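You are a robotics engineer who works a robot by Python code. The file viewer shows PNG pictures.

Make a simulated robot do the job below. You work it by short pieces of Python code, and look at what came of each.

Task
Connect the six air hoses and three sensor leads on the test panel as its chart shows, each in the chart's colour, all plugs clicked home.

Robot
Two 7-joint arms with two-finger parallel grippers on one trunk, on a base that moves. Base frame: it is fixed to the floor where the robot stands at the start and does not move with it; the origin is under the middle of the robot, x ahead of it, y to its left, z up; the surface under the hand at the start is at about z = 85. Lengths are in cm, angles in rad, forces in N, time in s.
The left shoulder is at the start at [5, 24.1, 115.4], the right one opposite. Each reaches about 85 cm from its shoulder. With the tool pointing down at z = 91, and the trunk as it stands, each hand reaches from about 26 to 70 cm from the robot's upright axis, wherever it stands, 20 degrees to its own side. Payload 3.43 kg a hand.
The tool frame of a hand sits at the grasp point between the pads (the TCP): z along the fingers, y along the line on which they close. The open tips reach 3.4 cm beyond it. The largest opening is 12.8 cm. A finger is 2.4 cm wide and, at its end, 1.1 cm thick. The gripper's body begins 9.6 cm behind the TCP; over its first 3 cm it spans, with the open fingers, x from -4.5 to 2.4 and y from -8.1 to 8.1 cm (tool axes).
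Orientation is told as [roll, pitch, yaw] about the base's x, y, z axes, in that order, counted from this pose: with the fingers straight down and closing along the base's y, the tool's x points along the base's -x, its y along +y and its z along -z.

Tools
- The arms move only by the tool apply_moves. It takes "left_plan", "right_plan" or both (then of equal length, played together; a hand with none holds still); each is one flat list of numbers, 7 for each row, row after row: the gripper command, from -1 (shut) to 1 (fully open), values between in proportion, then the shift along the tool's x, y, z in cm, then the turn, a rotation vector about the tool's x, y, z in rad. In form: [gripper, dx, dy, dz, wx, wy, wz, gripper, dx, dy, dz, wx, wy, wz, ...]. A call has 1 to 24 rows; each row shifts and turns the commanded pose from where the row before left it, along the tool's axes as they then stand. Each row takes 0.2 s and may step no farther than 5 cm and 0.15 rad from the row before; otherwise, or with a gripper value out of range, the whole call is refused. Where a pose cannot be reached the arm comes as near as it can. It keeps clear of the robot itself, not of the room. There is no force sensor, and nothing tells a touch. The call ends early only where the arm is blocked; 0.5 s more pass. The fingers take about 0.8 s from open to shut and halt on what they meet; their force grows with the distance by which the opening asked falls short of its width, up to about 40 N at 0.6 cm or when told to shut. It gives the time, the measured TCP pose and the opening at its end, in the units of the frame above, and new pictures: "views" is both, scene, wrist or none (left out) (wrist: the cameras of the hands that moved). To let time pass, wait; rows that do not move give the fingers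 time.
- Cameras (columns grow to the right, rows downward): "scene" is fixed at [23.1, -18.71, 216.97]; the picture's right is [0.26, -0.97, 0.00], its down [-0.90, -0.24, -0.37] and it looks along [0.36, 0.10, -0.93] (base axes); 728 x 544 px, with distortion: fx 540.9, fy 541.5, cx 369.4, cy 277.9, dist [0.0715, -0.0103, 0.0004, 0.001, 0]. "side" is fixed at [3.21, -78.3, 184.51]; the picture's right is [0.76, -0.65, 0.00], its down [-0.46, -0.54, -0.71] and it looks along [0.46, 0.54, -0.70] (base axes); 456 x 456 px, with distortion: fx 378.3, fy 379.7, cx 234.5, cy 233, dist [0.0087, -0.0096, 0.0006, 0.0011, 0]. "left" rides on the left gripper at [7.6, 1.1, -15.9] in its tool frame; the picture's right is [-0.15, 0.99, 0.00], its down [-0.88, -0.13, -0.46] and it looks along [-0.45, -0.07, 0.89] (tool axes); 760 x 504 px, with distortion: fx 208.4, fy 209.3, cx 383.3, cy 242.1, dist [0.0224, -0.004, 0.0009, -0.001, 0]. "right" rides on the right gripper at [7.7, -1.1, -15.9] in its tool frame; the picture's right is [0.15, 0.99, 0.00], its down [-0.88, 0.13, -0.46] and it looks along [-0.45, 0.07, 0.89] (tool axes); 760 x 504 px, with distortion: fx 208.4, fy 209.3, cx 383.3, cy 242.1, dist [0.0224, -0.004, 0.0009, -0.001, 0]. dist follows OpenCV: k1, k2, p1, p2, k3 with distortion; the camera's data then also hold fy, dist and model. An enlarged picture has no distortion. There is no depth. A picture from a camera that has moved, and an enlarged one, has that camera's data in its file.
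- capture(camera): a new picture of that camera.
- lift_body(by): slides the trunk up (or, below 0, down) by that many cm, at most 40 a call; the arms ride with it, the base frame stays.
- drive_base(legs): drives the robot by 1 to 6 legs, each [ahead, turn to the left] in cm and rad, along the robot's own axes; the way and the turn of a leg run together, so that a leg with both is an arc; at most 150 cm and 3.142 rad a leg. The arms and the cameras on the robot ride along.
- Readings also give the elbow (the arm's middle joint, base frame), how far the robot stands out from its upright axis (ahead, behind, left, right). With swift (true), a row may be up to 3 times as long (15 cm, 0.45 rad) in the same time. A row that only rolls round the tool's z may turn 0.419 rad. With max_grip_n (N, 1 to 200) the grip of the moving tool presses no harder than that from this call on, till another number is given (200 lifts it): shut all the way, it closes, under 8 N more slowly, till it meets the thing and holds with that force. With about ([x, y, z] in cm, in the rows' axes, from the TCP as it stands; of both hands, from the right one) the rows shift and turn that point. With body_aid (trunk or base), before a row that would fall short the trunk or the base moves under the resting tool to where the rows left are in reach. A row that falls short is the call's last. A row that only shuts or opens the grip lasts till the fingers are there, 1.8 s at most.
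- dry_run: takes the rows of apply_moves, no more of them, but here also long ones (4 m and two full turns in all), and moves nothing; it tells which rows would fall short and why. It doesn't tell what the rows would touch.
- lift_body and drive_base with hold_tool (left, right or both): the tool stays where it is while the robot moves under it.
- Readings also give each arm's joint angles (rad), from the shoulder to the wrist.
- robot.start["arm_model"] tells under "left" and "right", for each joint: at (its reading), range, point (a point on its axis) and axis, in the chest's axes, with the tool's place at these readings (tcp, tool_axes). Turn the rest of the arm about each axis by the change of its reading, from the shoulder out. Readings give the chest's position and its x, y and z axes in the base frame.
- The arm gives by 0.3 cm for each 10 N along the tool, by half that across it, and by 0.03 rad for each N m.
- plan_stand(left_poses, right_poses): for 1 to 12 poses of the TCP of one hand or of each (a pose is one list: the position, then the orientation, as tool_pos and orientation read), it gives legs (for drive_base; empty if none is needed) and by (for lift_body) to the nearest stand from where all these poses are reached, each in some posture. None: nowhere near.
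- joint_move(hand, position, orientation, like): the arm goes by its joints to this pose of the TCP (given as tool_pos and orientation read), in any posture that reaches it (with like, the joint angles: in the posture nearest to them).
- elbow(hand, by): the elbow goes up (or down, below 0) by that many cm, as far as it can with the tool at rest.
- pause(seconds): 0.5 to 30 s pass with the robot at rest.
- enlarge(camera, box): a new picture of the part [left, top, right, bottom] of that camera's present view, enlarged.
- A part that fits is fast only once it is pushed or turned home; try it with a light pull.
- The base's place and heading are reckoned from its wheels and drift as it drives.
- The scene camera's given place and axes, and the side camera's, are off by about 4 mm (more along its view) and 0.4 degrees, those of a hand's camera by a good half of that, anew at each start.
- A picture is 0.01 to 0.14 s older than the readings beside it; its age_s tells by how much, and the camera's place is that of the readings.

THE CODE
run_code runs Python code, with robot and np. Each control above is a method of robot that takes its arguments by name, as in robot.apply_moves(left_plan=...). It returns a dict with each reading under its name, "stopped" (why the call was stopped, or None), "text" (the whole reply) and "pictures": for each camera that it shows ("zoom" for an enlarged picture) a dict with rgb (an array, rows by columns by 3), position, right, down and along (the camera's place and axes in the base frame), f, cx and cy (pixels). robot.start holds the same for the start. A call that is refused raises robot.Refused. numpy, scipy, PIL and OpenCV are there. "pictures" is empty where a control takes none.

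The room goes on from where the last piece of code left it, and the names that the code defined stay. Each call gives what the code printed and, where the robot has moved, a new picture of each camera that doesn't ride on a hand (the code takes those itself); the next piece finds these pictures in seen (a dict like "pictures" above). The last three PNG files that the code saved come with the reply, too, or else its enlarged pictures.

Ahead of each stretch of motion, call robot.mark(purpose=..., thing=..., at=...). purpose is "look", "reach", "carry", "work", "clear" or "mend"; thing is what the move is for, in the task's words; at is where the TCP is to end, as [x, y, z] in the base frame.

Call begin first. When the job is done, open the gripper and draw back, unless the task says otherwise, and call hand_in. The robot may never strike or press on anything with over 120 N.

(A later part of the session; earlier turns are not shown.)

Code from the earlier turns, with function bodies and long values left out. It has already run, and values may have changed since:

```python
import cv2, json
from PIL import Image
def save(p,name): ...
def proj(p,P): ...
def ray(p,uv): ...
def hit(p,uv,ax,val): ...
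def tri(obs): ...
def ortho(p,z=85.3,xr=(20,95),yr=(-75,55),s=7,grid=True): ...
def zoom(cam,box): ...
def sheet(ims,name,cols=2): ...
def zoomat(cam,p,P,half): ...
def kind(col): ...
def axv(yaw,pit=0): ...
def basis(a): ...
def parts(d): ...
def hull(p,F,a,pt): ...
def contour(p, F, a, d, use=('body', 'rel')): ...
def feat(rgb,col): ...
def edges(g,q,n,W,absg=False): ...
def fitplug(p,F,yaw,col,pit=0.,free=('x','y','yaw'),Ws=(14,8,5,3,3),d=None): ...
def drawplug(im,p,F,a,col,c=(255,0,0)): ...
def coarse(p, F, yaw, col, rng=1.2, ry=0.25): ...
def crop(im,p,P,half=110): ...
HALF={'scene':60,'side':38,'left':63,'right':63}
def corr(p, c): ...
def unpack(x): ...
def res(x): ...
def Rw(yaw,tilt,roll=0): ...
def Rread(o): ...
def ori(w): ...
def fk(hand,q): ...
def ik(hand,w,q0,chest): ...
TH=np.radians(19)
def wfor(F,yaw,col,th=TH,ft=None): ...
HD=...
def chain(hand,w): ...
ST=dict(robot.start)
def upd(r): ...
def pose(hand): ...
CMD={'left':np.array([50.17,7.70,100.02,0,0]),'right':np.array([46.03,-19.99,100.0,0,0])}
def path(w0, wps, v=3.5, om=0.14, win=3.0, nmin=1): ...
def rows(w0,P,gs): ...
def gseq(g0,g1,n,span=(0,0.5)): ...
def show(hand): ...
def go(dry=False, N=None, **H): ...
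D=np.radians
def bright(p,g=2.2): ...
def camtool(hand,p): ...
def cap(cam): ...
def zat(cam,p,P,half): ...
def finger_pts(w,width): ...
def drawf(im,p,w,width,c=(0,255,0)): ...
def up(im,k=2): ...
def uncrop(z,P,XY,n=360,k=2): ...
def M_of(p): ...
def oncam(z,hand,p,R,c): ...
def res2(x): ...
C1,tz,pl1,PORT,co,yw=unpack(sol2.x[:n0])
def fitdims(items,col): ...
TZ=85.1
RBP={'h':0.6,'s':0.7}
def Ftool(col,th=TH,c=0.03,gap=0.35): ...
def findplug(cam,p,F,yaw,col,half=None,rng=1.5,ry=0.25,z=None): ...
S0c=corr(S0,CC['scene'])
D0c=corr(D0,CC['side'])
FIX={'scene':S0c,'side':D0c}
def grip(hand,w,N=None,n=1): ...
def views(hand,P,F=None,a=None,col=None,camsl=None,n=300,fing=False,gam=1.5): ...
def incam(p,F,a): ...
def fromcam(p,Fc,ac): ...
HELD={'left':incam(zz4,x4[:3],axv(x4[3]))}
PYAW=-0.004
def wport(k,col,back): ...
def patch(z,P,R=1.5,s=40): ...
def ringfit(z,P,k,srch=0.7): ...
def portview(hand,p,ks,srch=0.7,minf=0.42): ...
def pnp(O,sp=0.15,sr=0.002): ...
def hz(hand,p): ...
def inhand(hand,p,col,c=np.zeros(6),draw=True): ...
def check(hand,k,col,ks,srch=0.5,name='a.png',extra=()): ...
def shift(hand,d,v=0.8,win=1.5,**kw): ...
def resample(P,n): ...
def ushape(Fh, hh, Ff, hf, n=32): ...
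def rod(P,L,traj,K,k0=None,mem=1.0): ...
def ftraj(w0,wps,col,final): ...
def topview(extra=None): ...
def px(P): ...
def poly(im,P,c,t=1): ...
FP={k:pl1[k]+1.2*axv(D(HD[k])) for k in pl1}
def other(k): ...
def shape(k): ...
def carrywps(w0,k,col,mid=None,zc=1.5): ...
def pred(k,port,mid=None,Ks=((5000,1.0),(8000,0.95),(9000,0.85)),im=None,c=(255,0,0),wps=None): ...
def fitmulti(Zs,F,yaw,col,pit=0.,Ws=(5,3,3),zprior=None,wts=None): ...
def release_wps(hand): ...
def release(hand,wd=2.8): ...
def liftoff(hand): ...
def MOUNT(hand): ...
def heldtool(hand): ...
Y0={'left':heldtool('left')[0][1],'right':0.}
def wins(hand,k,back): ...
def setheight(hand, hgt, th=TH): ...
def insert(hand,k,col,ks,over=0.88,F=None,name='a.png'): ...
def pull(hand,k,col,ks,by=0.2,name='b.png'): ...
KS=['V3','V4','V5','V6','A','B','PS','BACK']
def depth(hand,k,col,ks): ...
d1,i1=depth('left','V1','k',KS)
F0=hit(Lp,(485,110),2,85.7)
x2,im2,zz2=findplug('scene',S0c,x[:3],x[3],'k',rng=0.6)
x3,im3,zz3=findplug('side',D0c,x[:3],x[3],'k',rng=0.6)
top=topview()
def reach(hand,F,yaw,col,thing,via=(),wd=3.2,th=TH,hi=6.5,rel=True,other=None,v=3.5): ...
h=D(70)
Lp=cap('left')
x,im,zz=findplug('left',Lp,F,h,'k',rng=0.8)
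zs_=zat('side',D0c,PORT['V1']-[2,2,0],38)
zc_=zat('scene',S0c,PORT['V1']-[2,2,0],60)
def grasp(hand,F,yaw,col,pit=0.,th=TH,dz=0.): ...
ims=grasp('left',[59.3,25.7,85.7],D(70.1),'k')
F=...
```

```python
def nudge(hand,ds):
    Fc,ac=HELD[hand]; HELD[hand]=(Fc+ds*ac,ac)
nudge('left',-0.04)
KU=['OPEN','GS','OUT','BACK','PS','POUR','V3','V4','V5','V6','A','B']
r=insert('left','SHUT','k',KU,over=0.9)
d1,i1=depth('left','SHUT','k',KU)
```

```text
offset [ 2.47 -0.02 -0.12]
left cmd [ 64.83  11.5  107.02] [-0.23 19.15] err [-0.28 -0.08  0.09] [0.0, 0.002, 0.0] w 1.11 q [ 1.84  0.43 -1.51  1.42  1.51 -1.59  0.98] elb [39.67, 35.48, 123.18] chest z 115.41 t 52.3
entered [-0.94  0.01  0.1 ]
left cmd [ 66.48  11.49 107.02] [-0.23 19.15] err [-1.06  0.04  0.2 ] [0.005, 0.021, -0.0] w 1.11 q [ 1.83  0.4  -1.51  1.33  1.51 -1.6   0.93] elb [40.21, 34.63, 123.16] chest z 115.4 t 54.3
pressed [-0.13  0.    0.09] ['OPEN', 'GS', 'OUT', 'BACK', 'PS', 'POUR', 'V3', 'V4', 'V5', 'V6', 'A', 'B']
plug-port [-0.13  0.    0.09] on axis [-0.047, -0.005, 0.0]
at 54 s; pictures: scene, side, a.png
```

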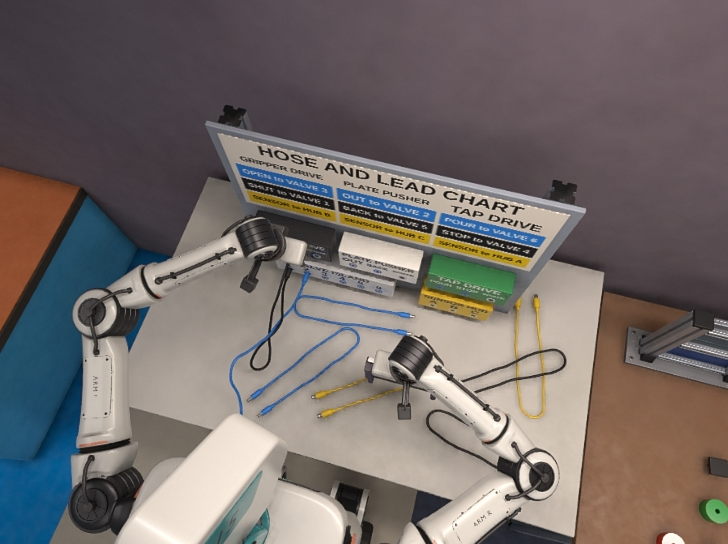

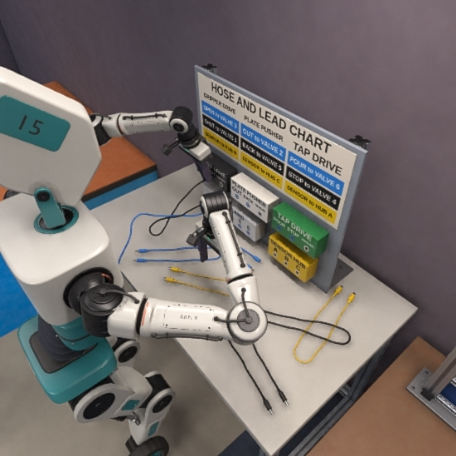

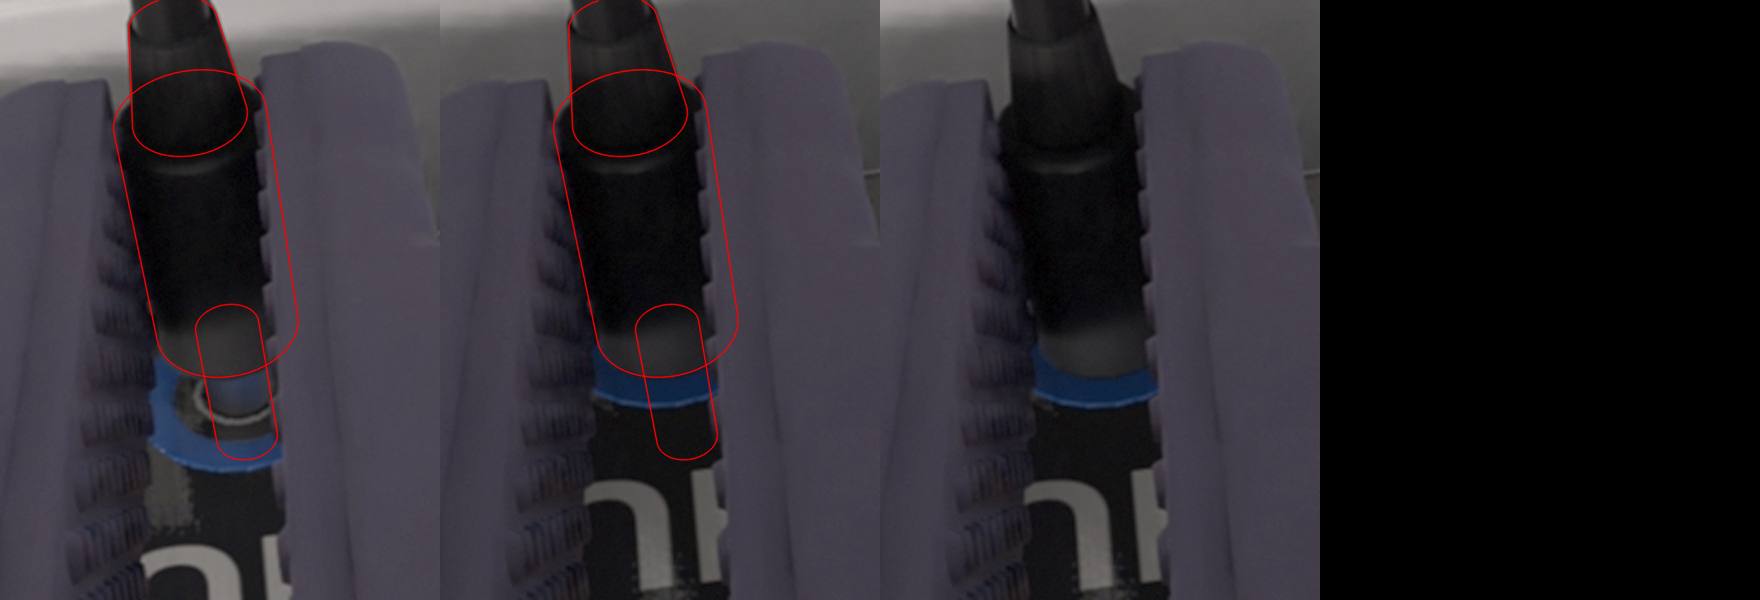

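```python
pull('left','SHUT','k',KU,by=0.3); d1,i1=depth('left','SHUT','k',KU)
Rp=cap('right')
sheet([zat('side',D0c,[32,15,85],60),zat('scene',S0c,[42,14,85],80),zat('right',Rp,[28,15,84],90),Rp],'a.png')
top=topview(); Image.fromarray(top).save('c.png')
```

```text
left cmd [ 65.28  11.5  107.02] [-0.23 19.15] err [0.08 0.   0.04] [-0.0, -0.003, 0.0] w 1.11 q [ 1.83  0.42 -1.51  1.39  1.5  -1.59  0.96] elb [40.14, 34.9, 123.09] chest z 115.36 t 55.2
pulled [-0.14  0.01  0.07]
plug-port [-0.14  0.01  0.07] on axis [-0.072, 0.001, 0.0]
at 55 s; pictures: scene, side, b.png, a.png, c.png
```

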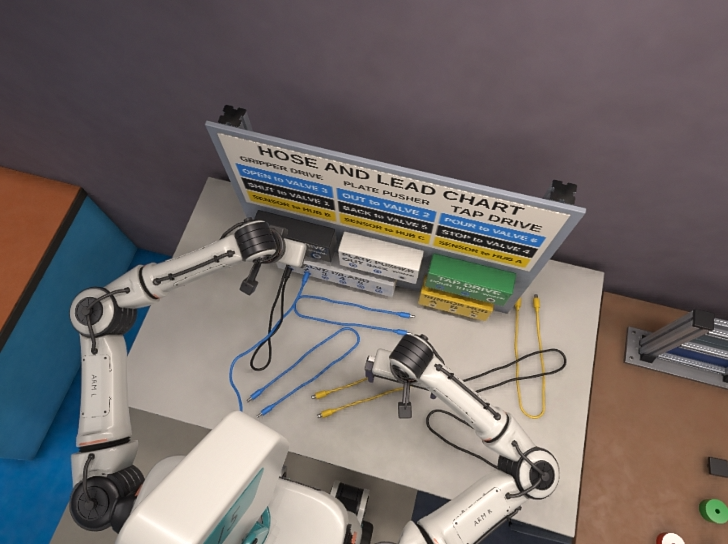

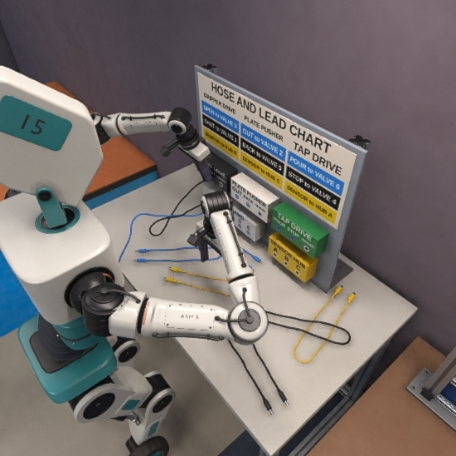

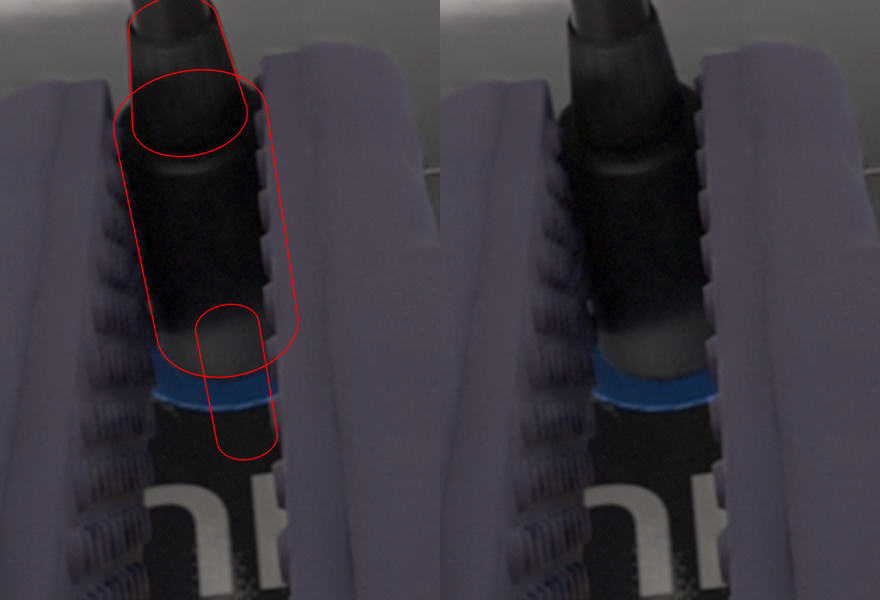

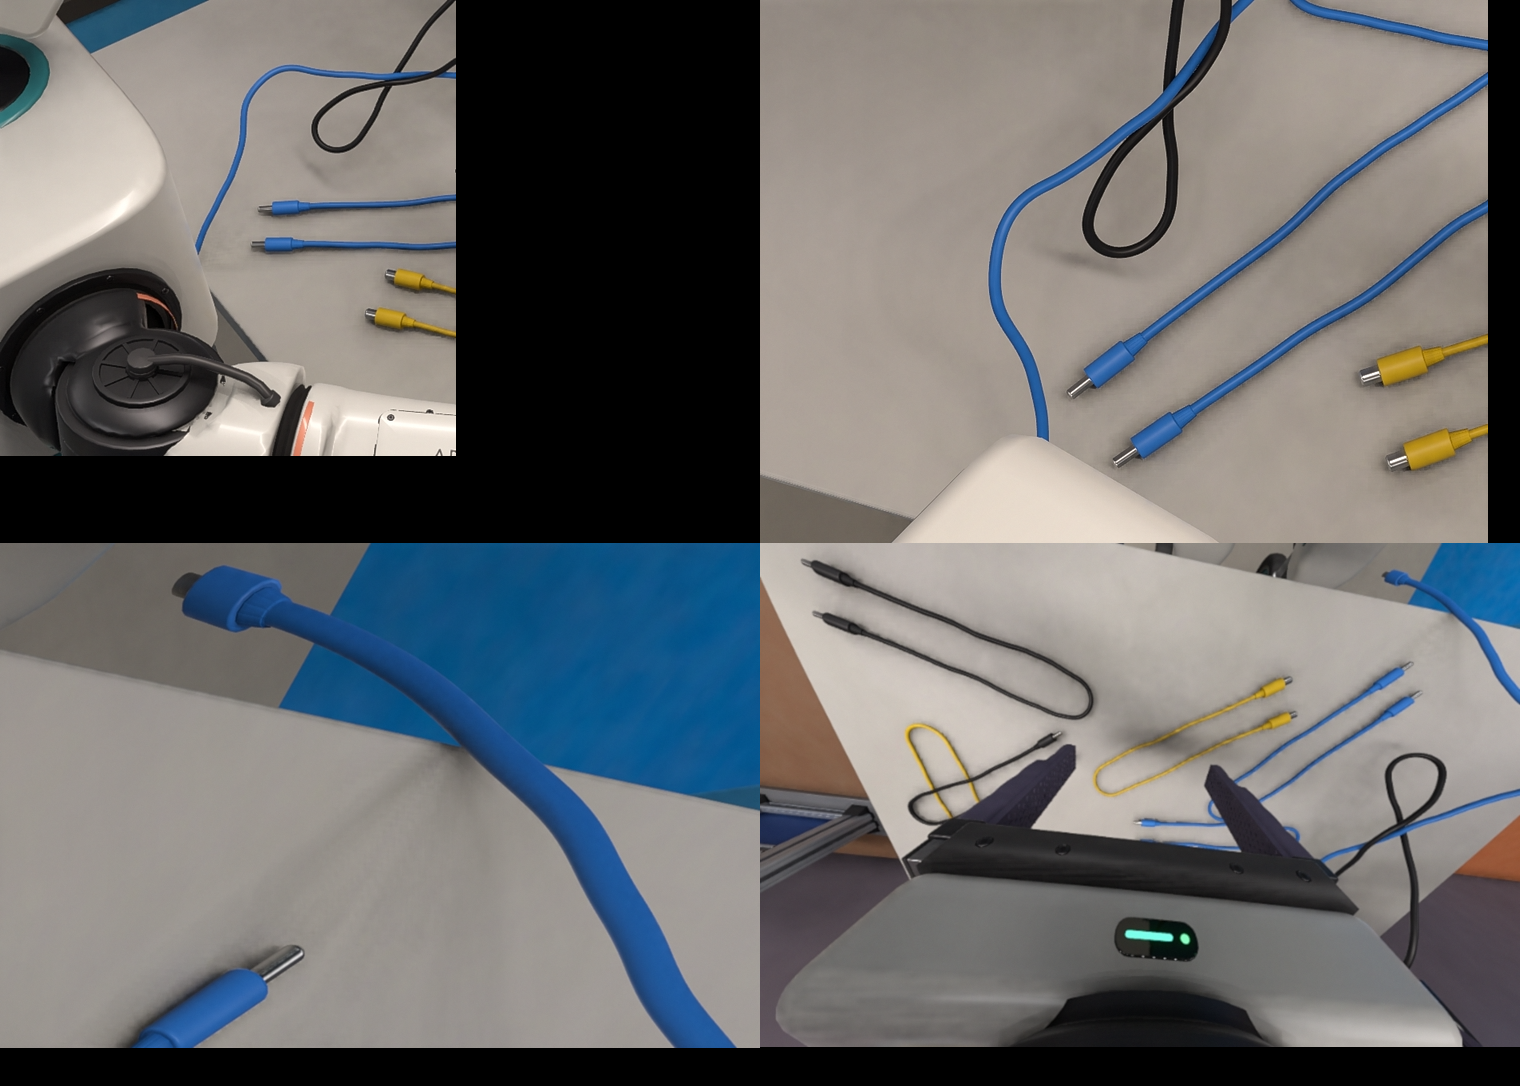

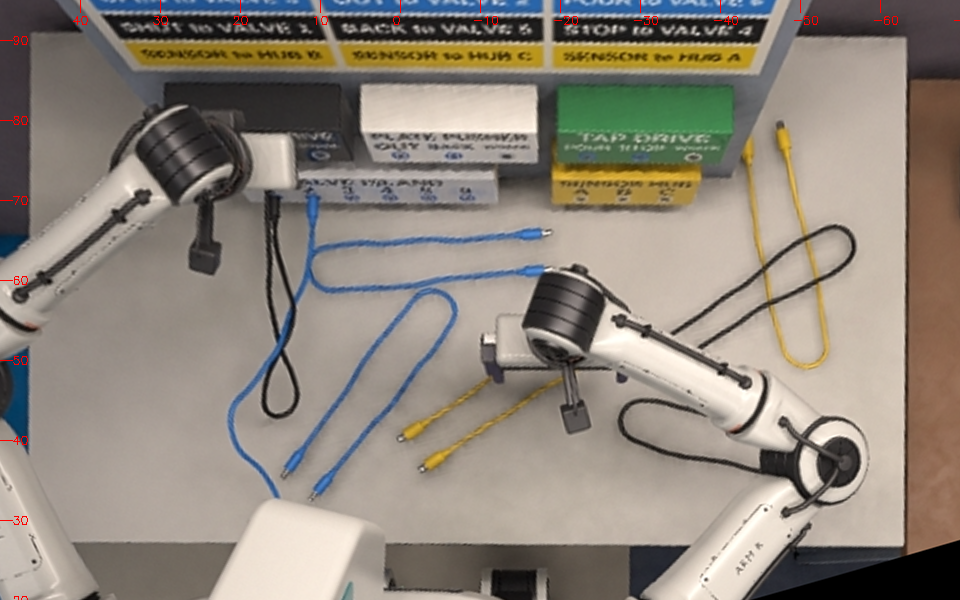

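```python
Zs=zat('scene',S0c,[50,13,92],95); Zd=zat('side',D0c,[48,13,92],55); Zr=zat('right',Rp,[45,15,92],150)
Lp=cap('left')
def gridim(z,step=50):
    im=bright(z,1.4).copy()
    for u in range(0,im.shape[1],step): cv2.line(im,(u,0),(u,6),(255,0,0),1); cv2.putText(im,str(u),(u,16),0,0.35,(255,0,0),1)
    for v in range(0,im.shape[0],step): cv2.line(im,(0,v),(6,v),(255,0,0),1); cv2.putText(im,str(v),(8,v+4),0,0.35,(255,0,0),1)
    return im
sheet([gridim(Zs),gridim(Zd),gridim(Zr),gridim(zat('left',Lp,[52,12,94],90))],'a.png')
```

```text
at 55 s; pictures: a.png
```

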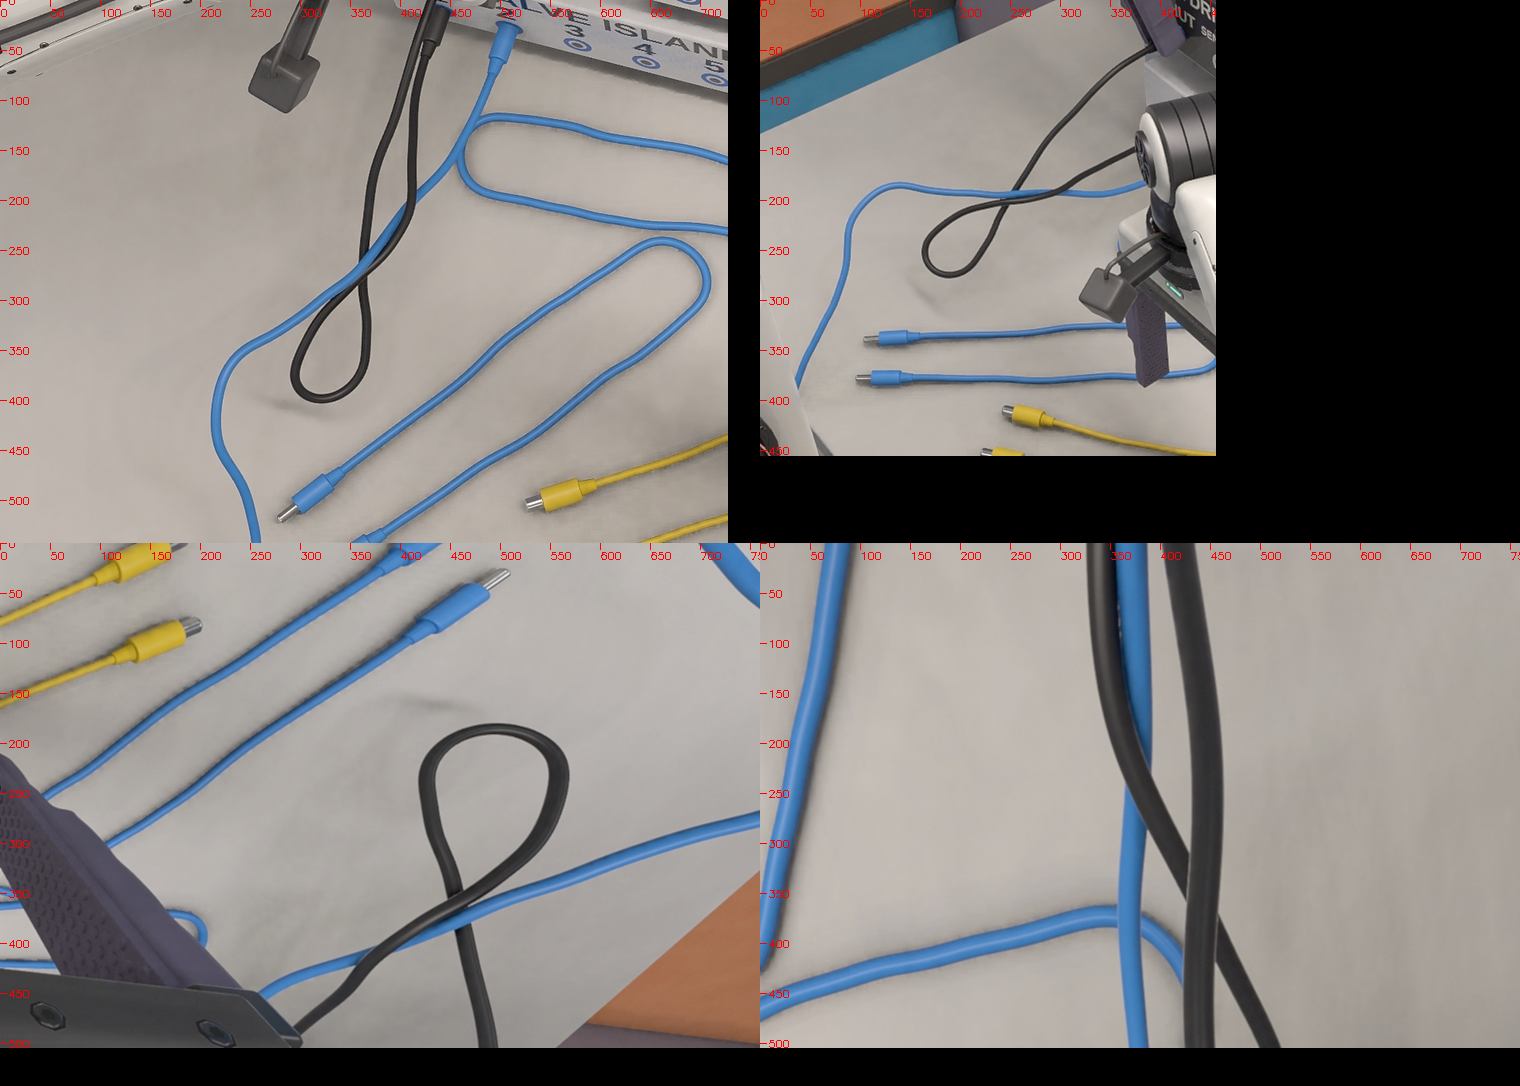

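```python
def colmask(rgb,col):
    f=rgb.astype(float); s=f.sum(-1)+30
    if col=='b': return (f[...,2]-f[...,0])/s>0.15
    if col=='y': return ((f[...,0]+f[...,1])/2-f[...,2])/s>0.17
    return (f.max(-1)<75)&(np.abs(f[...,2]-f[...,0])<10)
def match(z1,pts1,z2,pts2):
    Q,_=resample(pts2,300); out=[]
    for uv in pts1:
        d=ray(z1,uv); zs_=np.arange(75,112,0.05); P=z1['position']+d*((zs_-z1['position'][2])/d[2])[:,None]; q=proj(z2,P)
        dist=np.linalg.norm(q[:,None]-Q[None],axis=2).min(1); i=np.argmin(dist); out.append(np.r_[P[i],dist[i]])
    return np.array(out)
bs=[(490,90),(460,150),(420,195),(370,258),(320,301),(270,336),(240,352),(220,385),(217,430),(235,470),(250,505),(256,540)]
bd=[(385,184),(340,194),(290,193),(240,193),(190,191),(140,185),(110,197),(90,225),(87,265),(75,305),(55,345),(37,388)]
B3=match(Zs,bs,Zd,bd); print(B3)
Zr2=zat('right',Rp,[28,15,84],90)
print('edge contact',hit(Zr2,(490,195),2,85.35))
# hanging plug: range from its apparent size
x,e=fitplug(Zr2,hit(Zr2,(197,48),2,81),D(205),'b',pit=D(-35),free=('x','y','z','yaw','pit'),Ws=(20,12,8,5,3,3)); print(x[:3],np.degrees(x[3:]),e)
im=drawplug(bright(Zr2,1.4),Zr2,x[:3],axv(x[3],x[4]),'b'); Image.fromarray(im).save('a.png')
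```

```text
[[63.66  9.31 91.45 17.06]
 [59.13  9.76 92.1   0.14]
 [55.36 10.98 93.25  0.36]
 [50.19 12.03 95.7   0.23]
 [46.76 13.82 96.5   0.4 ]
 [43.8  15.59 97.75  0.06]
 [42.47 16.96 97.7   0.45]
 [40.36 17.42 97.65  0.17]
 [37.96 16.87 97.    0.51]
 [36.22 15.45 95.7   0.18]
 [34.84 14.71 92.85  0.24]
 [33.17 14.11 91.2   0.49]]
edge contact [27.06 13.22 85.35]
[22.07 10.22 77.47] [120.23 -51.19] 0.08205845903277281
at 55 s; pictures: a.png
```

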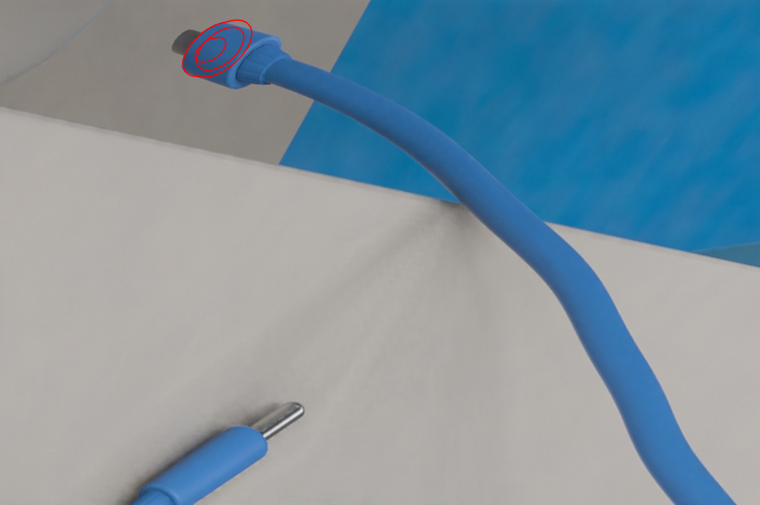

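```python
k2s=[(410,50),(388,130),(370,190),(363,260),(365,320),(362,370),(345,393),(320,399)]; k2d=[(385,50),(340,82),(290,137),(255,192),(235,232),(212,268),(190,274),(170,265)]
k1s=[(420,80),(413,150),(408,205),(380,260),(335,298),(303,340),(294,378)]; k1d=[(372,150),(330,172),(295,194),(245,203),(205,210),(175,230),(164,255),(172,268)]
print(match(Zs,k2s,Zd,k2d)); print(match(Zs,k1s,Zd,k1d))
ims=[]
k='bC2'; w0=wfor(FP[k],D(HD[k]),'b'); pre=wport('V3','b',2.5)
for mids in (([40,4,93,110],[50,-2,95.5,50]),([44,4,93,125],[55,0,95.5,70]),([42,0,93,125],[54,-7,95.5,70]),([40,3,93,80],[50,1,95.5,20]),([44,2,93,135],[56,-5,95.5,100]),([38,-2,93,100],[50,-8,95.5,30])):
    im=top.copy(); pred(k,'V3',im=im,wps=[w0+[0,0,2,0,0]]+[np.array([*m[:3],D(m[3]),TH]) for m in mids]+[pre+[-2,0,0.8,0,0]]); ims.append(im[120:600,150:700])
sheet(ims,'a.png',3)
```

```text
[[ 61.03  11.96 103.05   0.26]
 [ 56.67  12.22 100.8    0.16]
 [ 53.68  12.85  97.8    0.38]
 [ 50.24  12.71  94.5    0.4 ]
 [ 47.34  12.12  91.55   0.13]
 [ 44.55  11.57  90.4    0.19]
 [ 42.9   12.05  90.65   0.05]
 [ 42.08  13.26  91.15   0.16]]
[[62.91 13.64 92.2   0.15]
 [58.02 12.31 93.3   0.25]
 [54.39 11.33 93.9   0.32]
 [50.43 11.64 94.8   0.4 ]
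 [47.54 13.52 94.65  0.41]
 [44.78 14.75 93.8   0.13]
 [42.72 14.93 92.2   0.15]]
bC2 V3 [([40.0, 13.0], 33), ([38.0, 17.0], 33), ([31.0, 15.0], 31)]
bC2 V3 [([41.0, 10.0], 33), ([39.0, 15.0], 33), ([33.0, 13.0], 33)]
bC2 V3 [([42.0, 12.0], 33), ([39.0, 16.0], 33), ([30.0, 11.0], 30)]
bC2 V3 [([38.0, 15.0], 33), ([37.0, 20.0], 33), ([31.0, 18.0], 31)]
bC2 V3 [([43.0, 10.0], 33), ([40.0, 15.0], 33), ([31.0, 11.0], 31)]
bC2 V3 [([41.0, 16.0], 33), ([39.0, 18.0], 33), ([29.0, 14.0], 29)]
at 55 s; pictures: a.png
```

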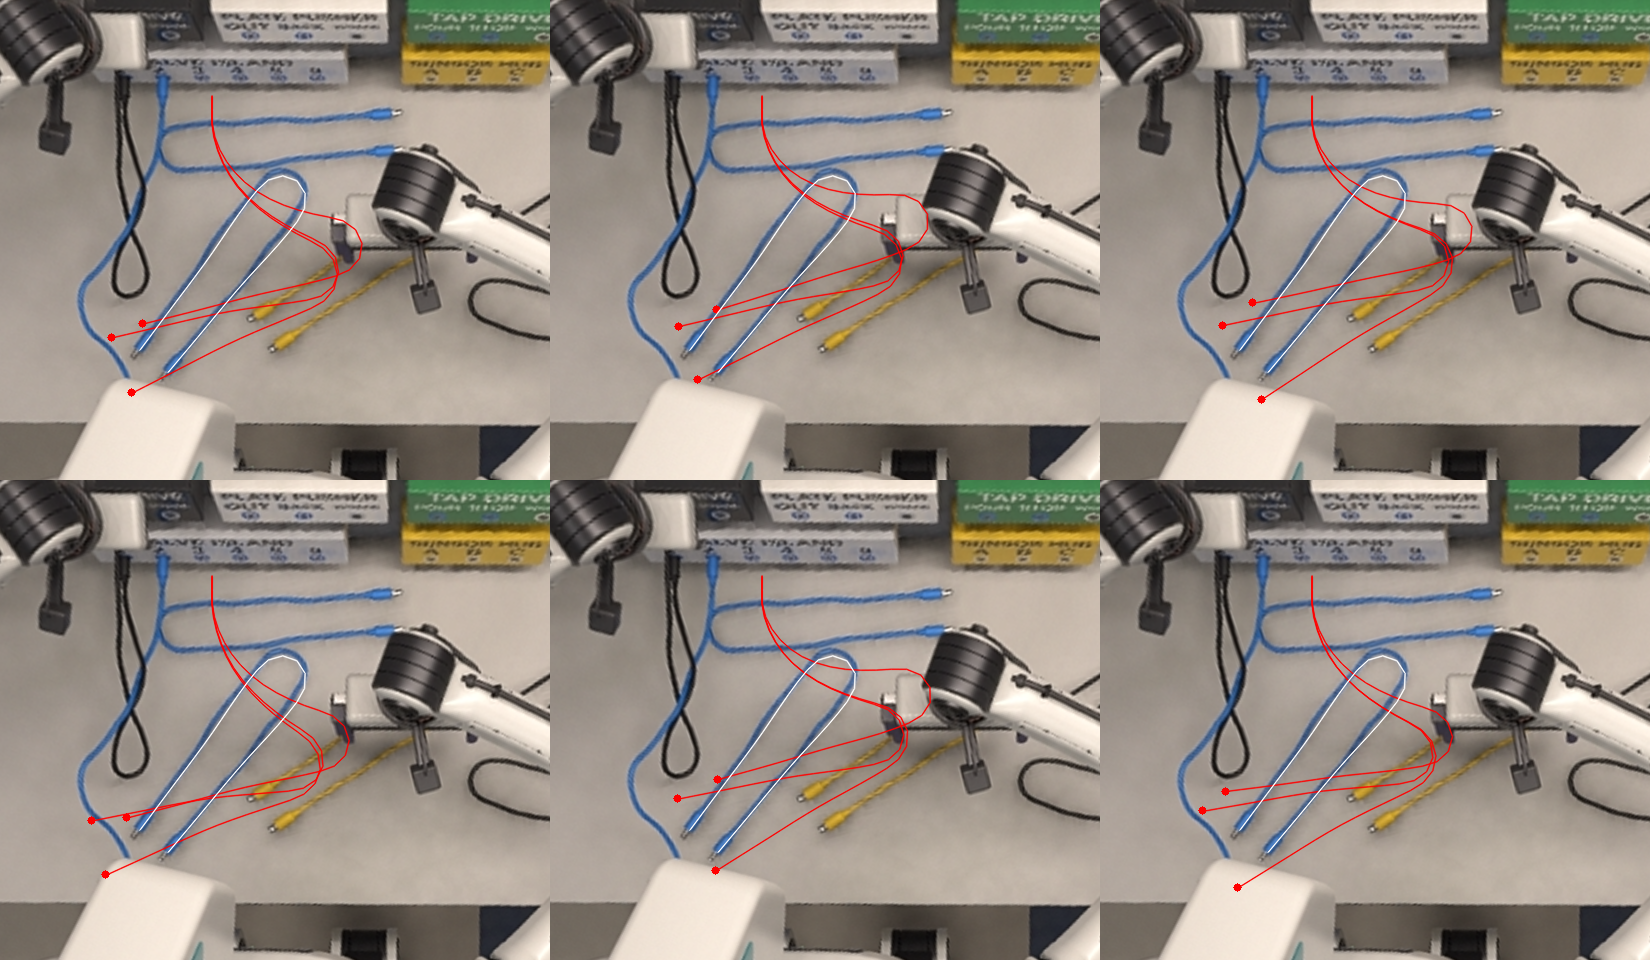

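```python
release('left',2.8)
h=D(143.2); F=FP['bC2']; wg=wfor([F[0],F[1],TZ+0.6],h,'b')
H=dict(left=dict(wps=[liftoff('left'),[56,22,111,D(-40),TH],[46,35,104,D(-150),D(10)]],om=0.148,win=2.5),
       right=dict(wps=[[39,-2,100,D(110),D(15)],wg+[-0.3,-1,6,0,0],(wg+[0,0,3.3,0,0],2)],g=2.8,om=0.148,win=2.5,late=True))
go(dry=True,**H)
robot.mark(purpose='reach',thing='blue hose plug for VALVE 3',at=wg[:3].tolist())
go(**H)
Rp=cap('right'); x,im,zz=findplug('right',Rp,F,h,'b',rng=0.8); print('prior',F); sheet([Rp,drawf(im,zz,CMD['right'],2.8)],'a.png')
def seatcheck(ks,cols,cams_=('scene','side')):
    tiles=[]
    for k,col in zip(ks,cols):
        for cam in cams_:
            z=zat(cam,FIX[cam],PORT[k]-[1.5,0,0],HALF[cam]); x,e=fitplug(z,PORT[k],PYAW,col,free=('x','y'),Ws=(4,3,3))
            print(k,cam,x[:3]-PORT[k],round(e,2)); u,v=proj(z,PORT[k]-[1.3,0,0]); n=130 if cam=='scene' else 90
            im=cv2.resize(cv2.getRectSubPix(bright(z,1.6),(n,n),(float(u),float(v))),(390,390),interpolation=cv2.INTER_CUBIC); cv2.putText(im,k,(3,18),0,0.7,(255,0,0),2); tiles.append(im)
    return tiles
sheet(seatcheck(['V1','V2','SHUT'],'kbk'),'b.png',3)
```

```text
left cmd [ 65.28  11.5  107.02] [-0.23 19.15] err [-0.04 -0.05  0.07] [0.002, -0.004, 0.003] w 2.8 q [ 1.83  0.42 -1.51  1.39  1.49 -1.59  0.96] elb [39.73, 34.86, 122.77] chest z 115.36 t 56.0
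rows 22 every row is in reach
left cmd [ 46.  35. 104.] [-150.   10.] err [-0.2   0.12  0.08] [-0.001, -0.001, -0.004] w 2.8 q [ 1.64  1.18 -1.27  1.78  1.85 -1.98 -1.93] elb [25.41, 51.95, 117.06] chest z 115.58 t 60.9
right cmd [38.35 12.28 92.04] [143.2  19. ] err [-0.1   0.04  0.05] [-0.002, 0.002, -0.003] w 2.79 q [ 1.35 -0.01 -1.38  1.58  1.61 -1.57 -0.92] elb [42.12, -21.89, 108.97] chest z 115.58 t 60.9
right plug [36.27 13.81 85.7 ] 144.2 res 0.34
prior [36.28 13.83 85.72]
V1 scene [ 0.04 -0.01  0.  ] 0.32
V1 side [0.17 0.07 0.  ] 0.12
V2 scene [0.12 0.04 0.  ] 0.27
V2 side [0.2 0.1 0. ] 0.3
SHUT scene [-0.02 -0.04  0.  ] 0.13
SHUT side [-0.05 -0.04  0.  ] 0.25
at 61 s; pictures: scene, side, a.png, b.png
```

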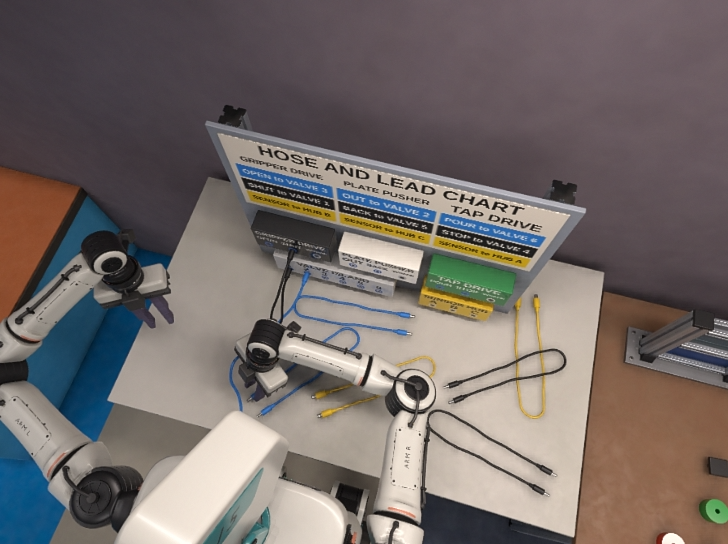

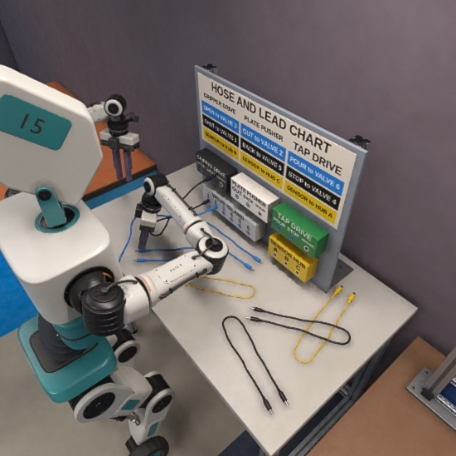

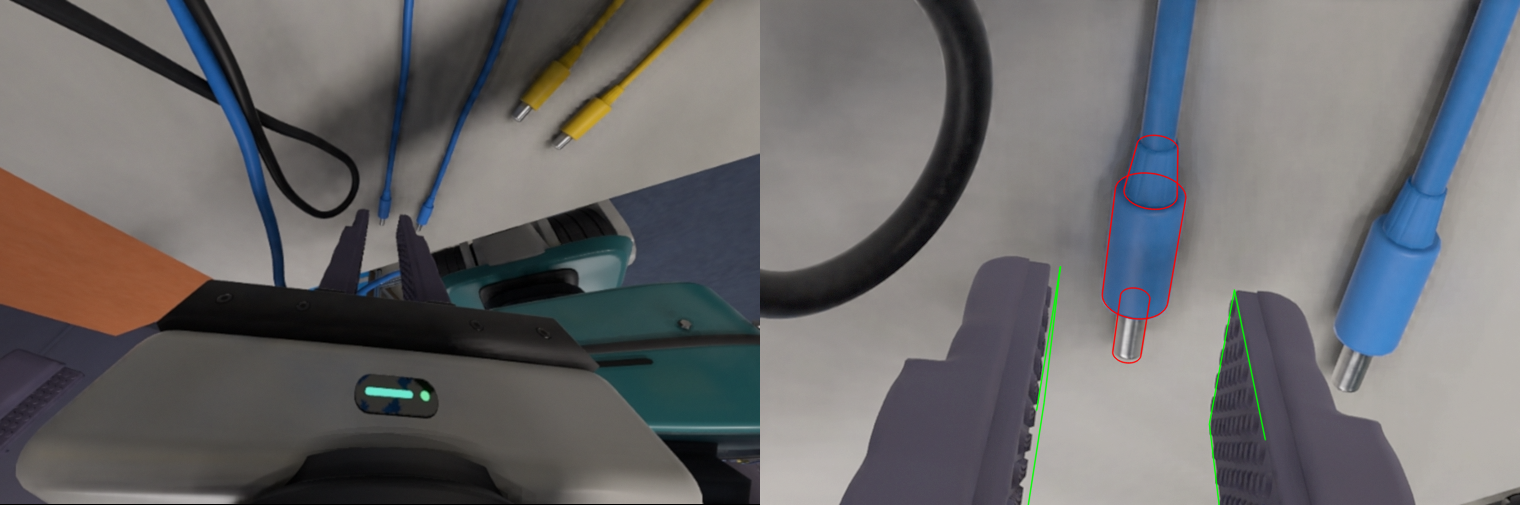

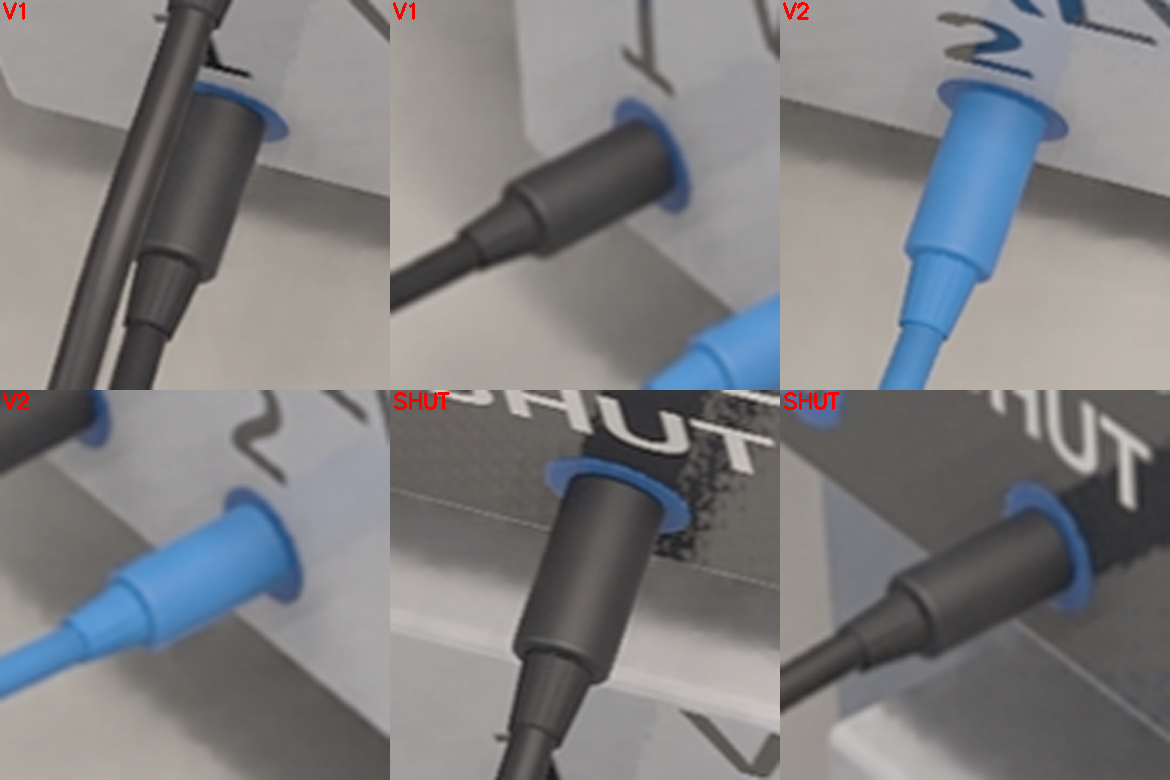

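```python
def tooltrace(hand,z,uv,zt=3.35):
    t,M=MOUNT(hand); d=M@(M_of(z).T@ray(z,uv)); return t+d*(zt-t[2])/d[2]
a=tooltrace('right',zz,(290,264)); b=tooltrace('right',zz,(475,291)); print(a,b)
Y0['right']=(a[1]+b[1])/2
ims=grasp('right',[36.28,13.82,85.7],D(143.8),'b'); sheet(ims,'b.png',2)
if 0.95<ST['right_width']<1.3:
    pre=wins('right','V3',2.5); w0=CMD['right']
    wps=[(w0+[0,-0.3,2,0,0],1.8),[44,3,93.5,D(125),TH],[55,-1,96,D(68),TH],pre+[-2,-0.5,0.8,0,0],(pre,1.5)]
    go(dry=True,right=dict(wps=wps,om=0.148,win=2.2))
    robot.mark(purpose='carry',thing='blue hose plug to VALVE 3',at=wins('right','V3',0)[:3].tolist())
    go(right=dict(wps=wps,om=0.148,win=2.2))
    KS=['V3','V4','V5','V6','A','B','C','PS','POUR','STOP']
    F,a,p,O=check('right','V3','b',KS); save(p,'c.png')
```

```text
[ 1.16 -1.41  3.35] [1.15 1.55 3.35]
right cmd [38.37 12.29 88.74] [143.8  19. ] err [ 0.03 -0.05 -0.09] [-0.003, 0.002, 0.004] w 2.79 q [ 1.29 -0.01 -1.43  1.57  1.57 -1.52 -0.96] elb [41.92, -21.95, 107.32] chest z 115.58 t 62.1
at grasp [ 0.05 -0.03  0.  ] 0.36226624096111903 0.24219360783114902
in tool [-1.56  0.12  3.68] [-0.95  0.    0.32] nominal [-1.46  0.    3.71]
held [-1.57  0.07  3.72]
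right cmd [38.37 12.29 88.74] [143.8  19. ] err [ 0.02 -0.05 -0.09] [-0.003, 0.002, 0.004] w 1.14 q [ 1.29 -0.01 -1.43  1.57  1.57 -1.52 -0.96] elb [41.92, -21.95, 107.32] chest z 115.58 t 62.9
rows 23 every row is in reach
right cmd [62.86  4.76 94.56] [-0.23 18.93] err [0.01 0.03 0.1 ] [-0.004, -0.003, 0.004] w 1.14 q [ 1.47  0.   -1.37  1.23  1.09 -1.6   1.18] elb [42.91, -22.05, 112.72] chest z 115.42 t 68.0
used {'V3': np.float64(0.5), 'V4': np.float64(1.0), 'V5': np.float64(1.0), 'V6': np.float64(1.0), 'A': np.float64(1.0), 'B': np.float64(1.0), 'PS': np.float64(1.0)} c [-0.05  0.02  0.09] [ 0.   -0.01 -0.04]
plug-port (pnp) [-2.39  0.01  0.1 ] axis [ 1. -0.  0.] (stated) [-2.48  0.05  0.14]
at 69 s; pictures: scene, side, b.png, a.png, c.png
```

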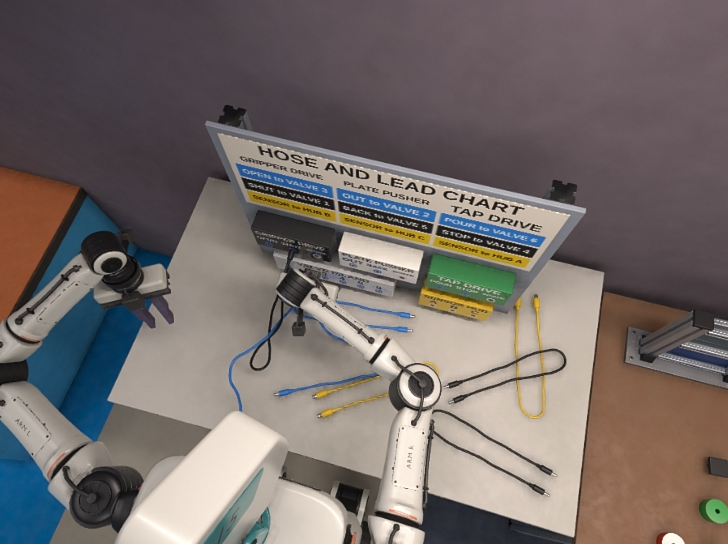

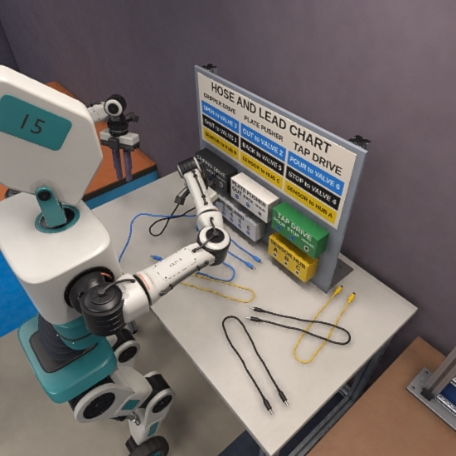

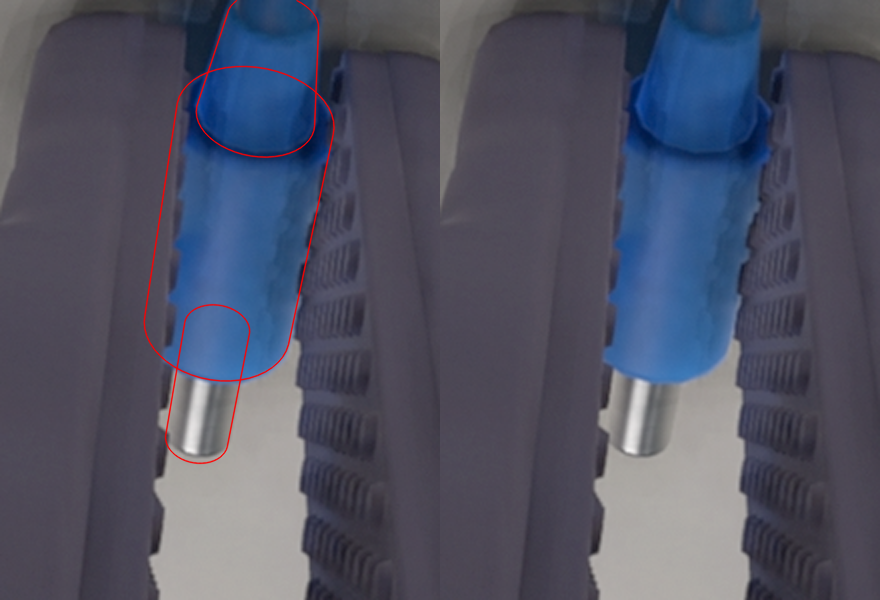

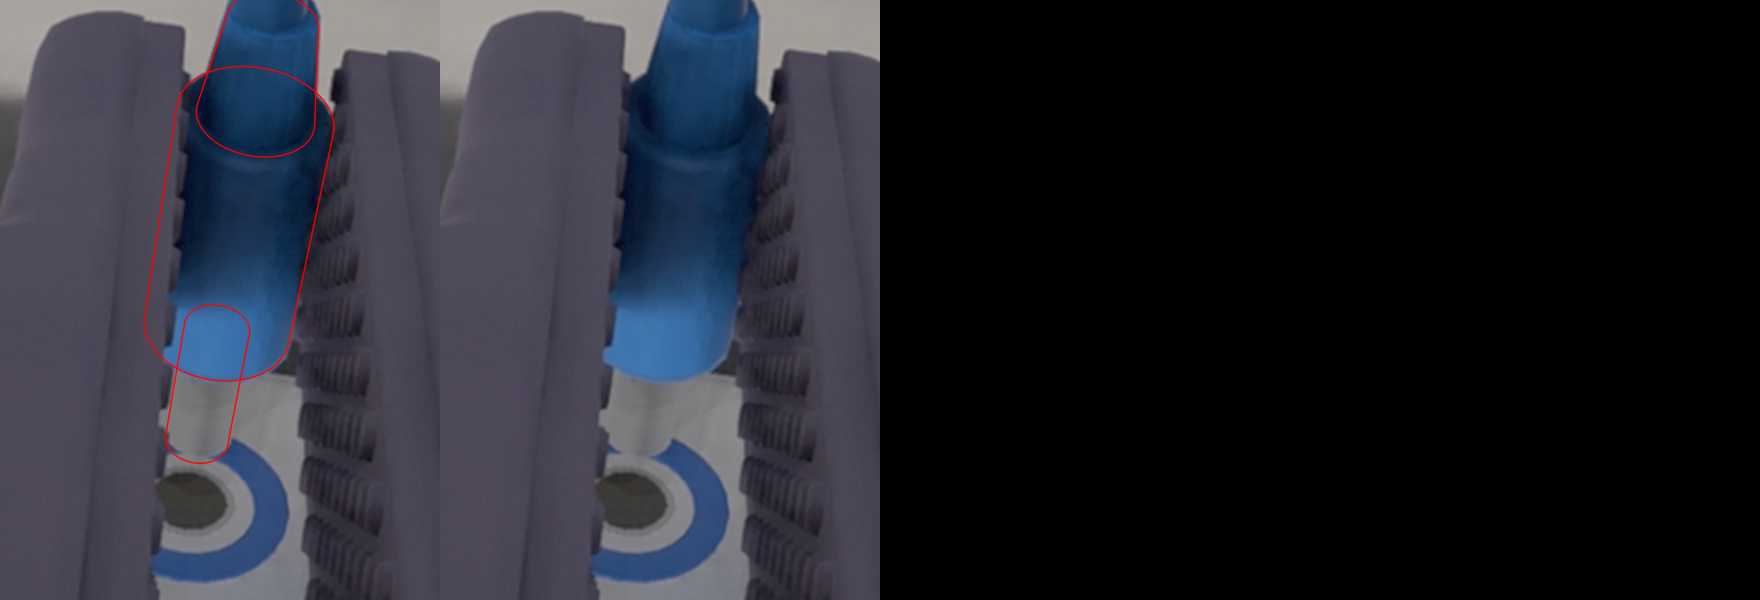

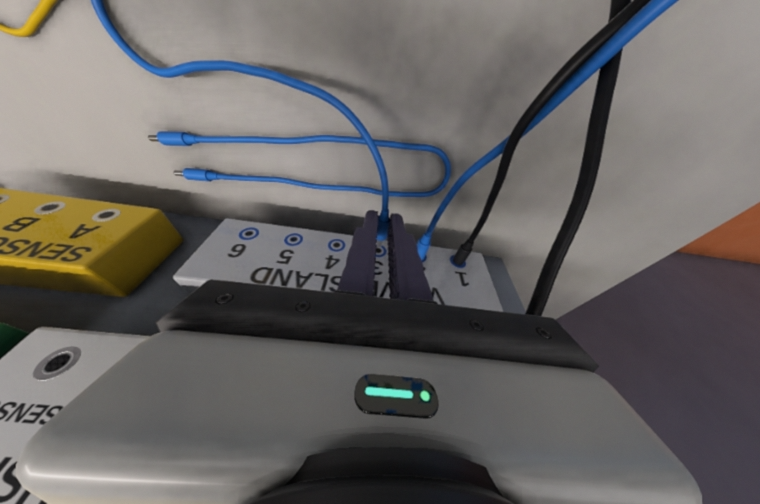

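```python
KS=['V4','V5','V6','A','B','PS']
r=insert('right','V3','b',KS,over=1.0); d1,i1=depth('right','V3','b',KS)
```

```text
offset [ 2.4 -0.  -0.1]
right cmd [64.53  4.76 94.46] [-0.23 18.93] err [-0.17  0.08  0.15] [-0.005, 0.002, 0.002] w 1.14 q [ 1.47 -0.03 -1.37  1.14  1.1  -1.58  1.12] elb [42.56, -21.39, 113.12] chest z 115.42 t 72.4
entered [-0.98  0.03  0.02]
right cmd [66.28  4.75 94.46] [-0.23 18.93] err [-1.03  0.09  0.2 ] [-0.007, 0.025, 0.004] w 1.14 q [ 1.48 -0.06 -1.36  1.03  1.11 -1.57  1.05] elb [42.49, -20.35, 113.2] chest z 115.42 t 73.6
pressed [-0.03  0.02  0.  ] ['V4', 'V5', 'V6', 'A', 'B', 'PS']
plug-port [-0.03  0.02  0.  ] on axis [-0.03, 0.024, 0.0]
at 74 s; pictures: scene, side, a.png
```

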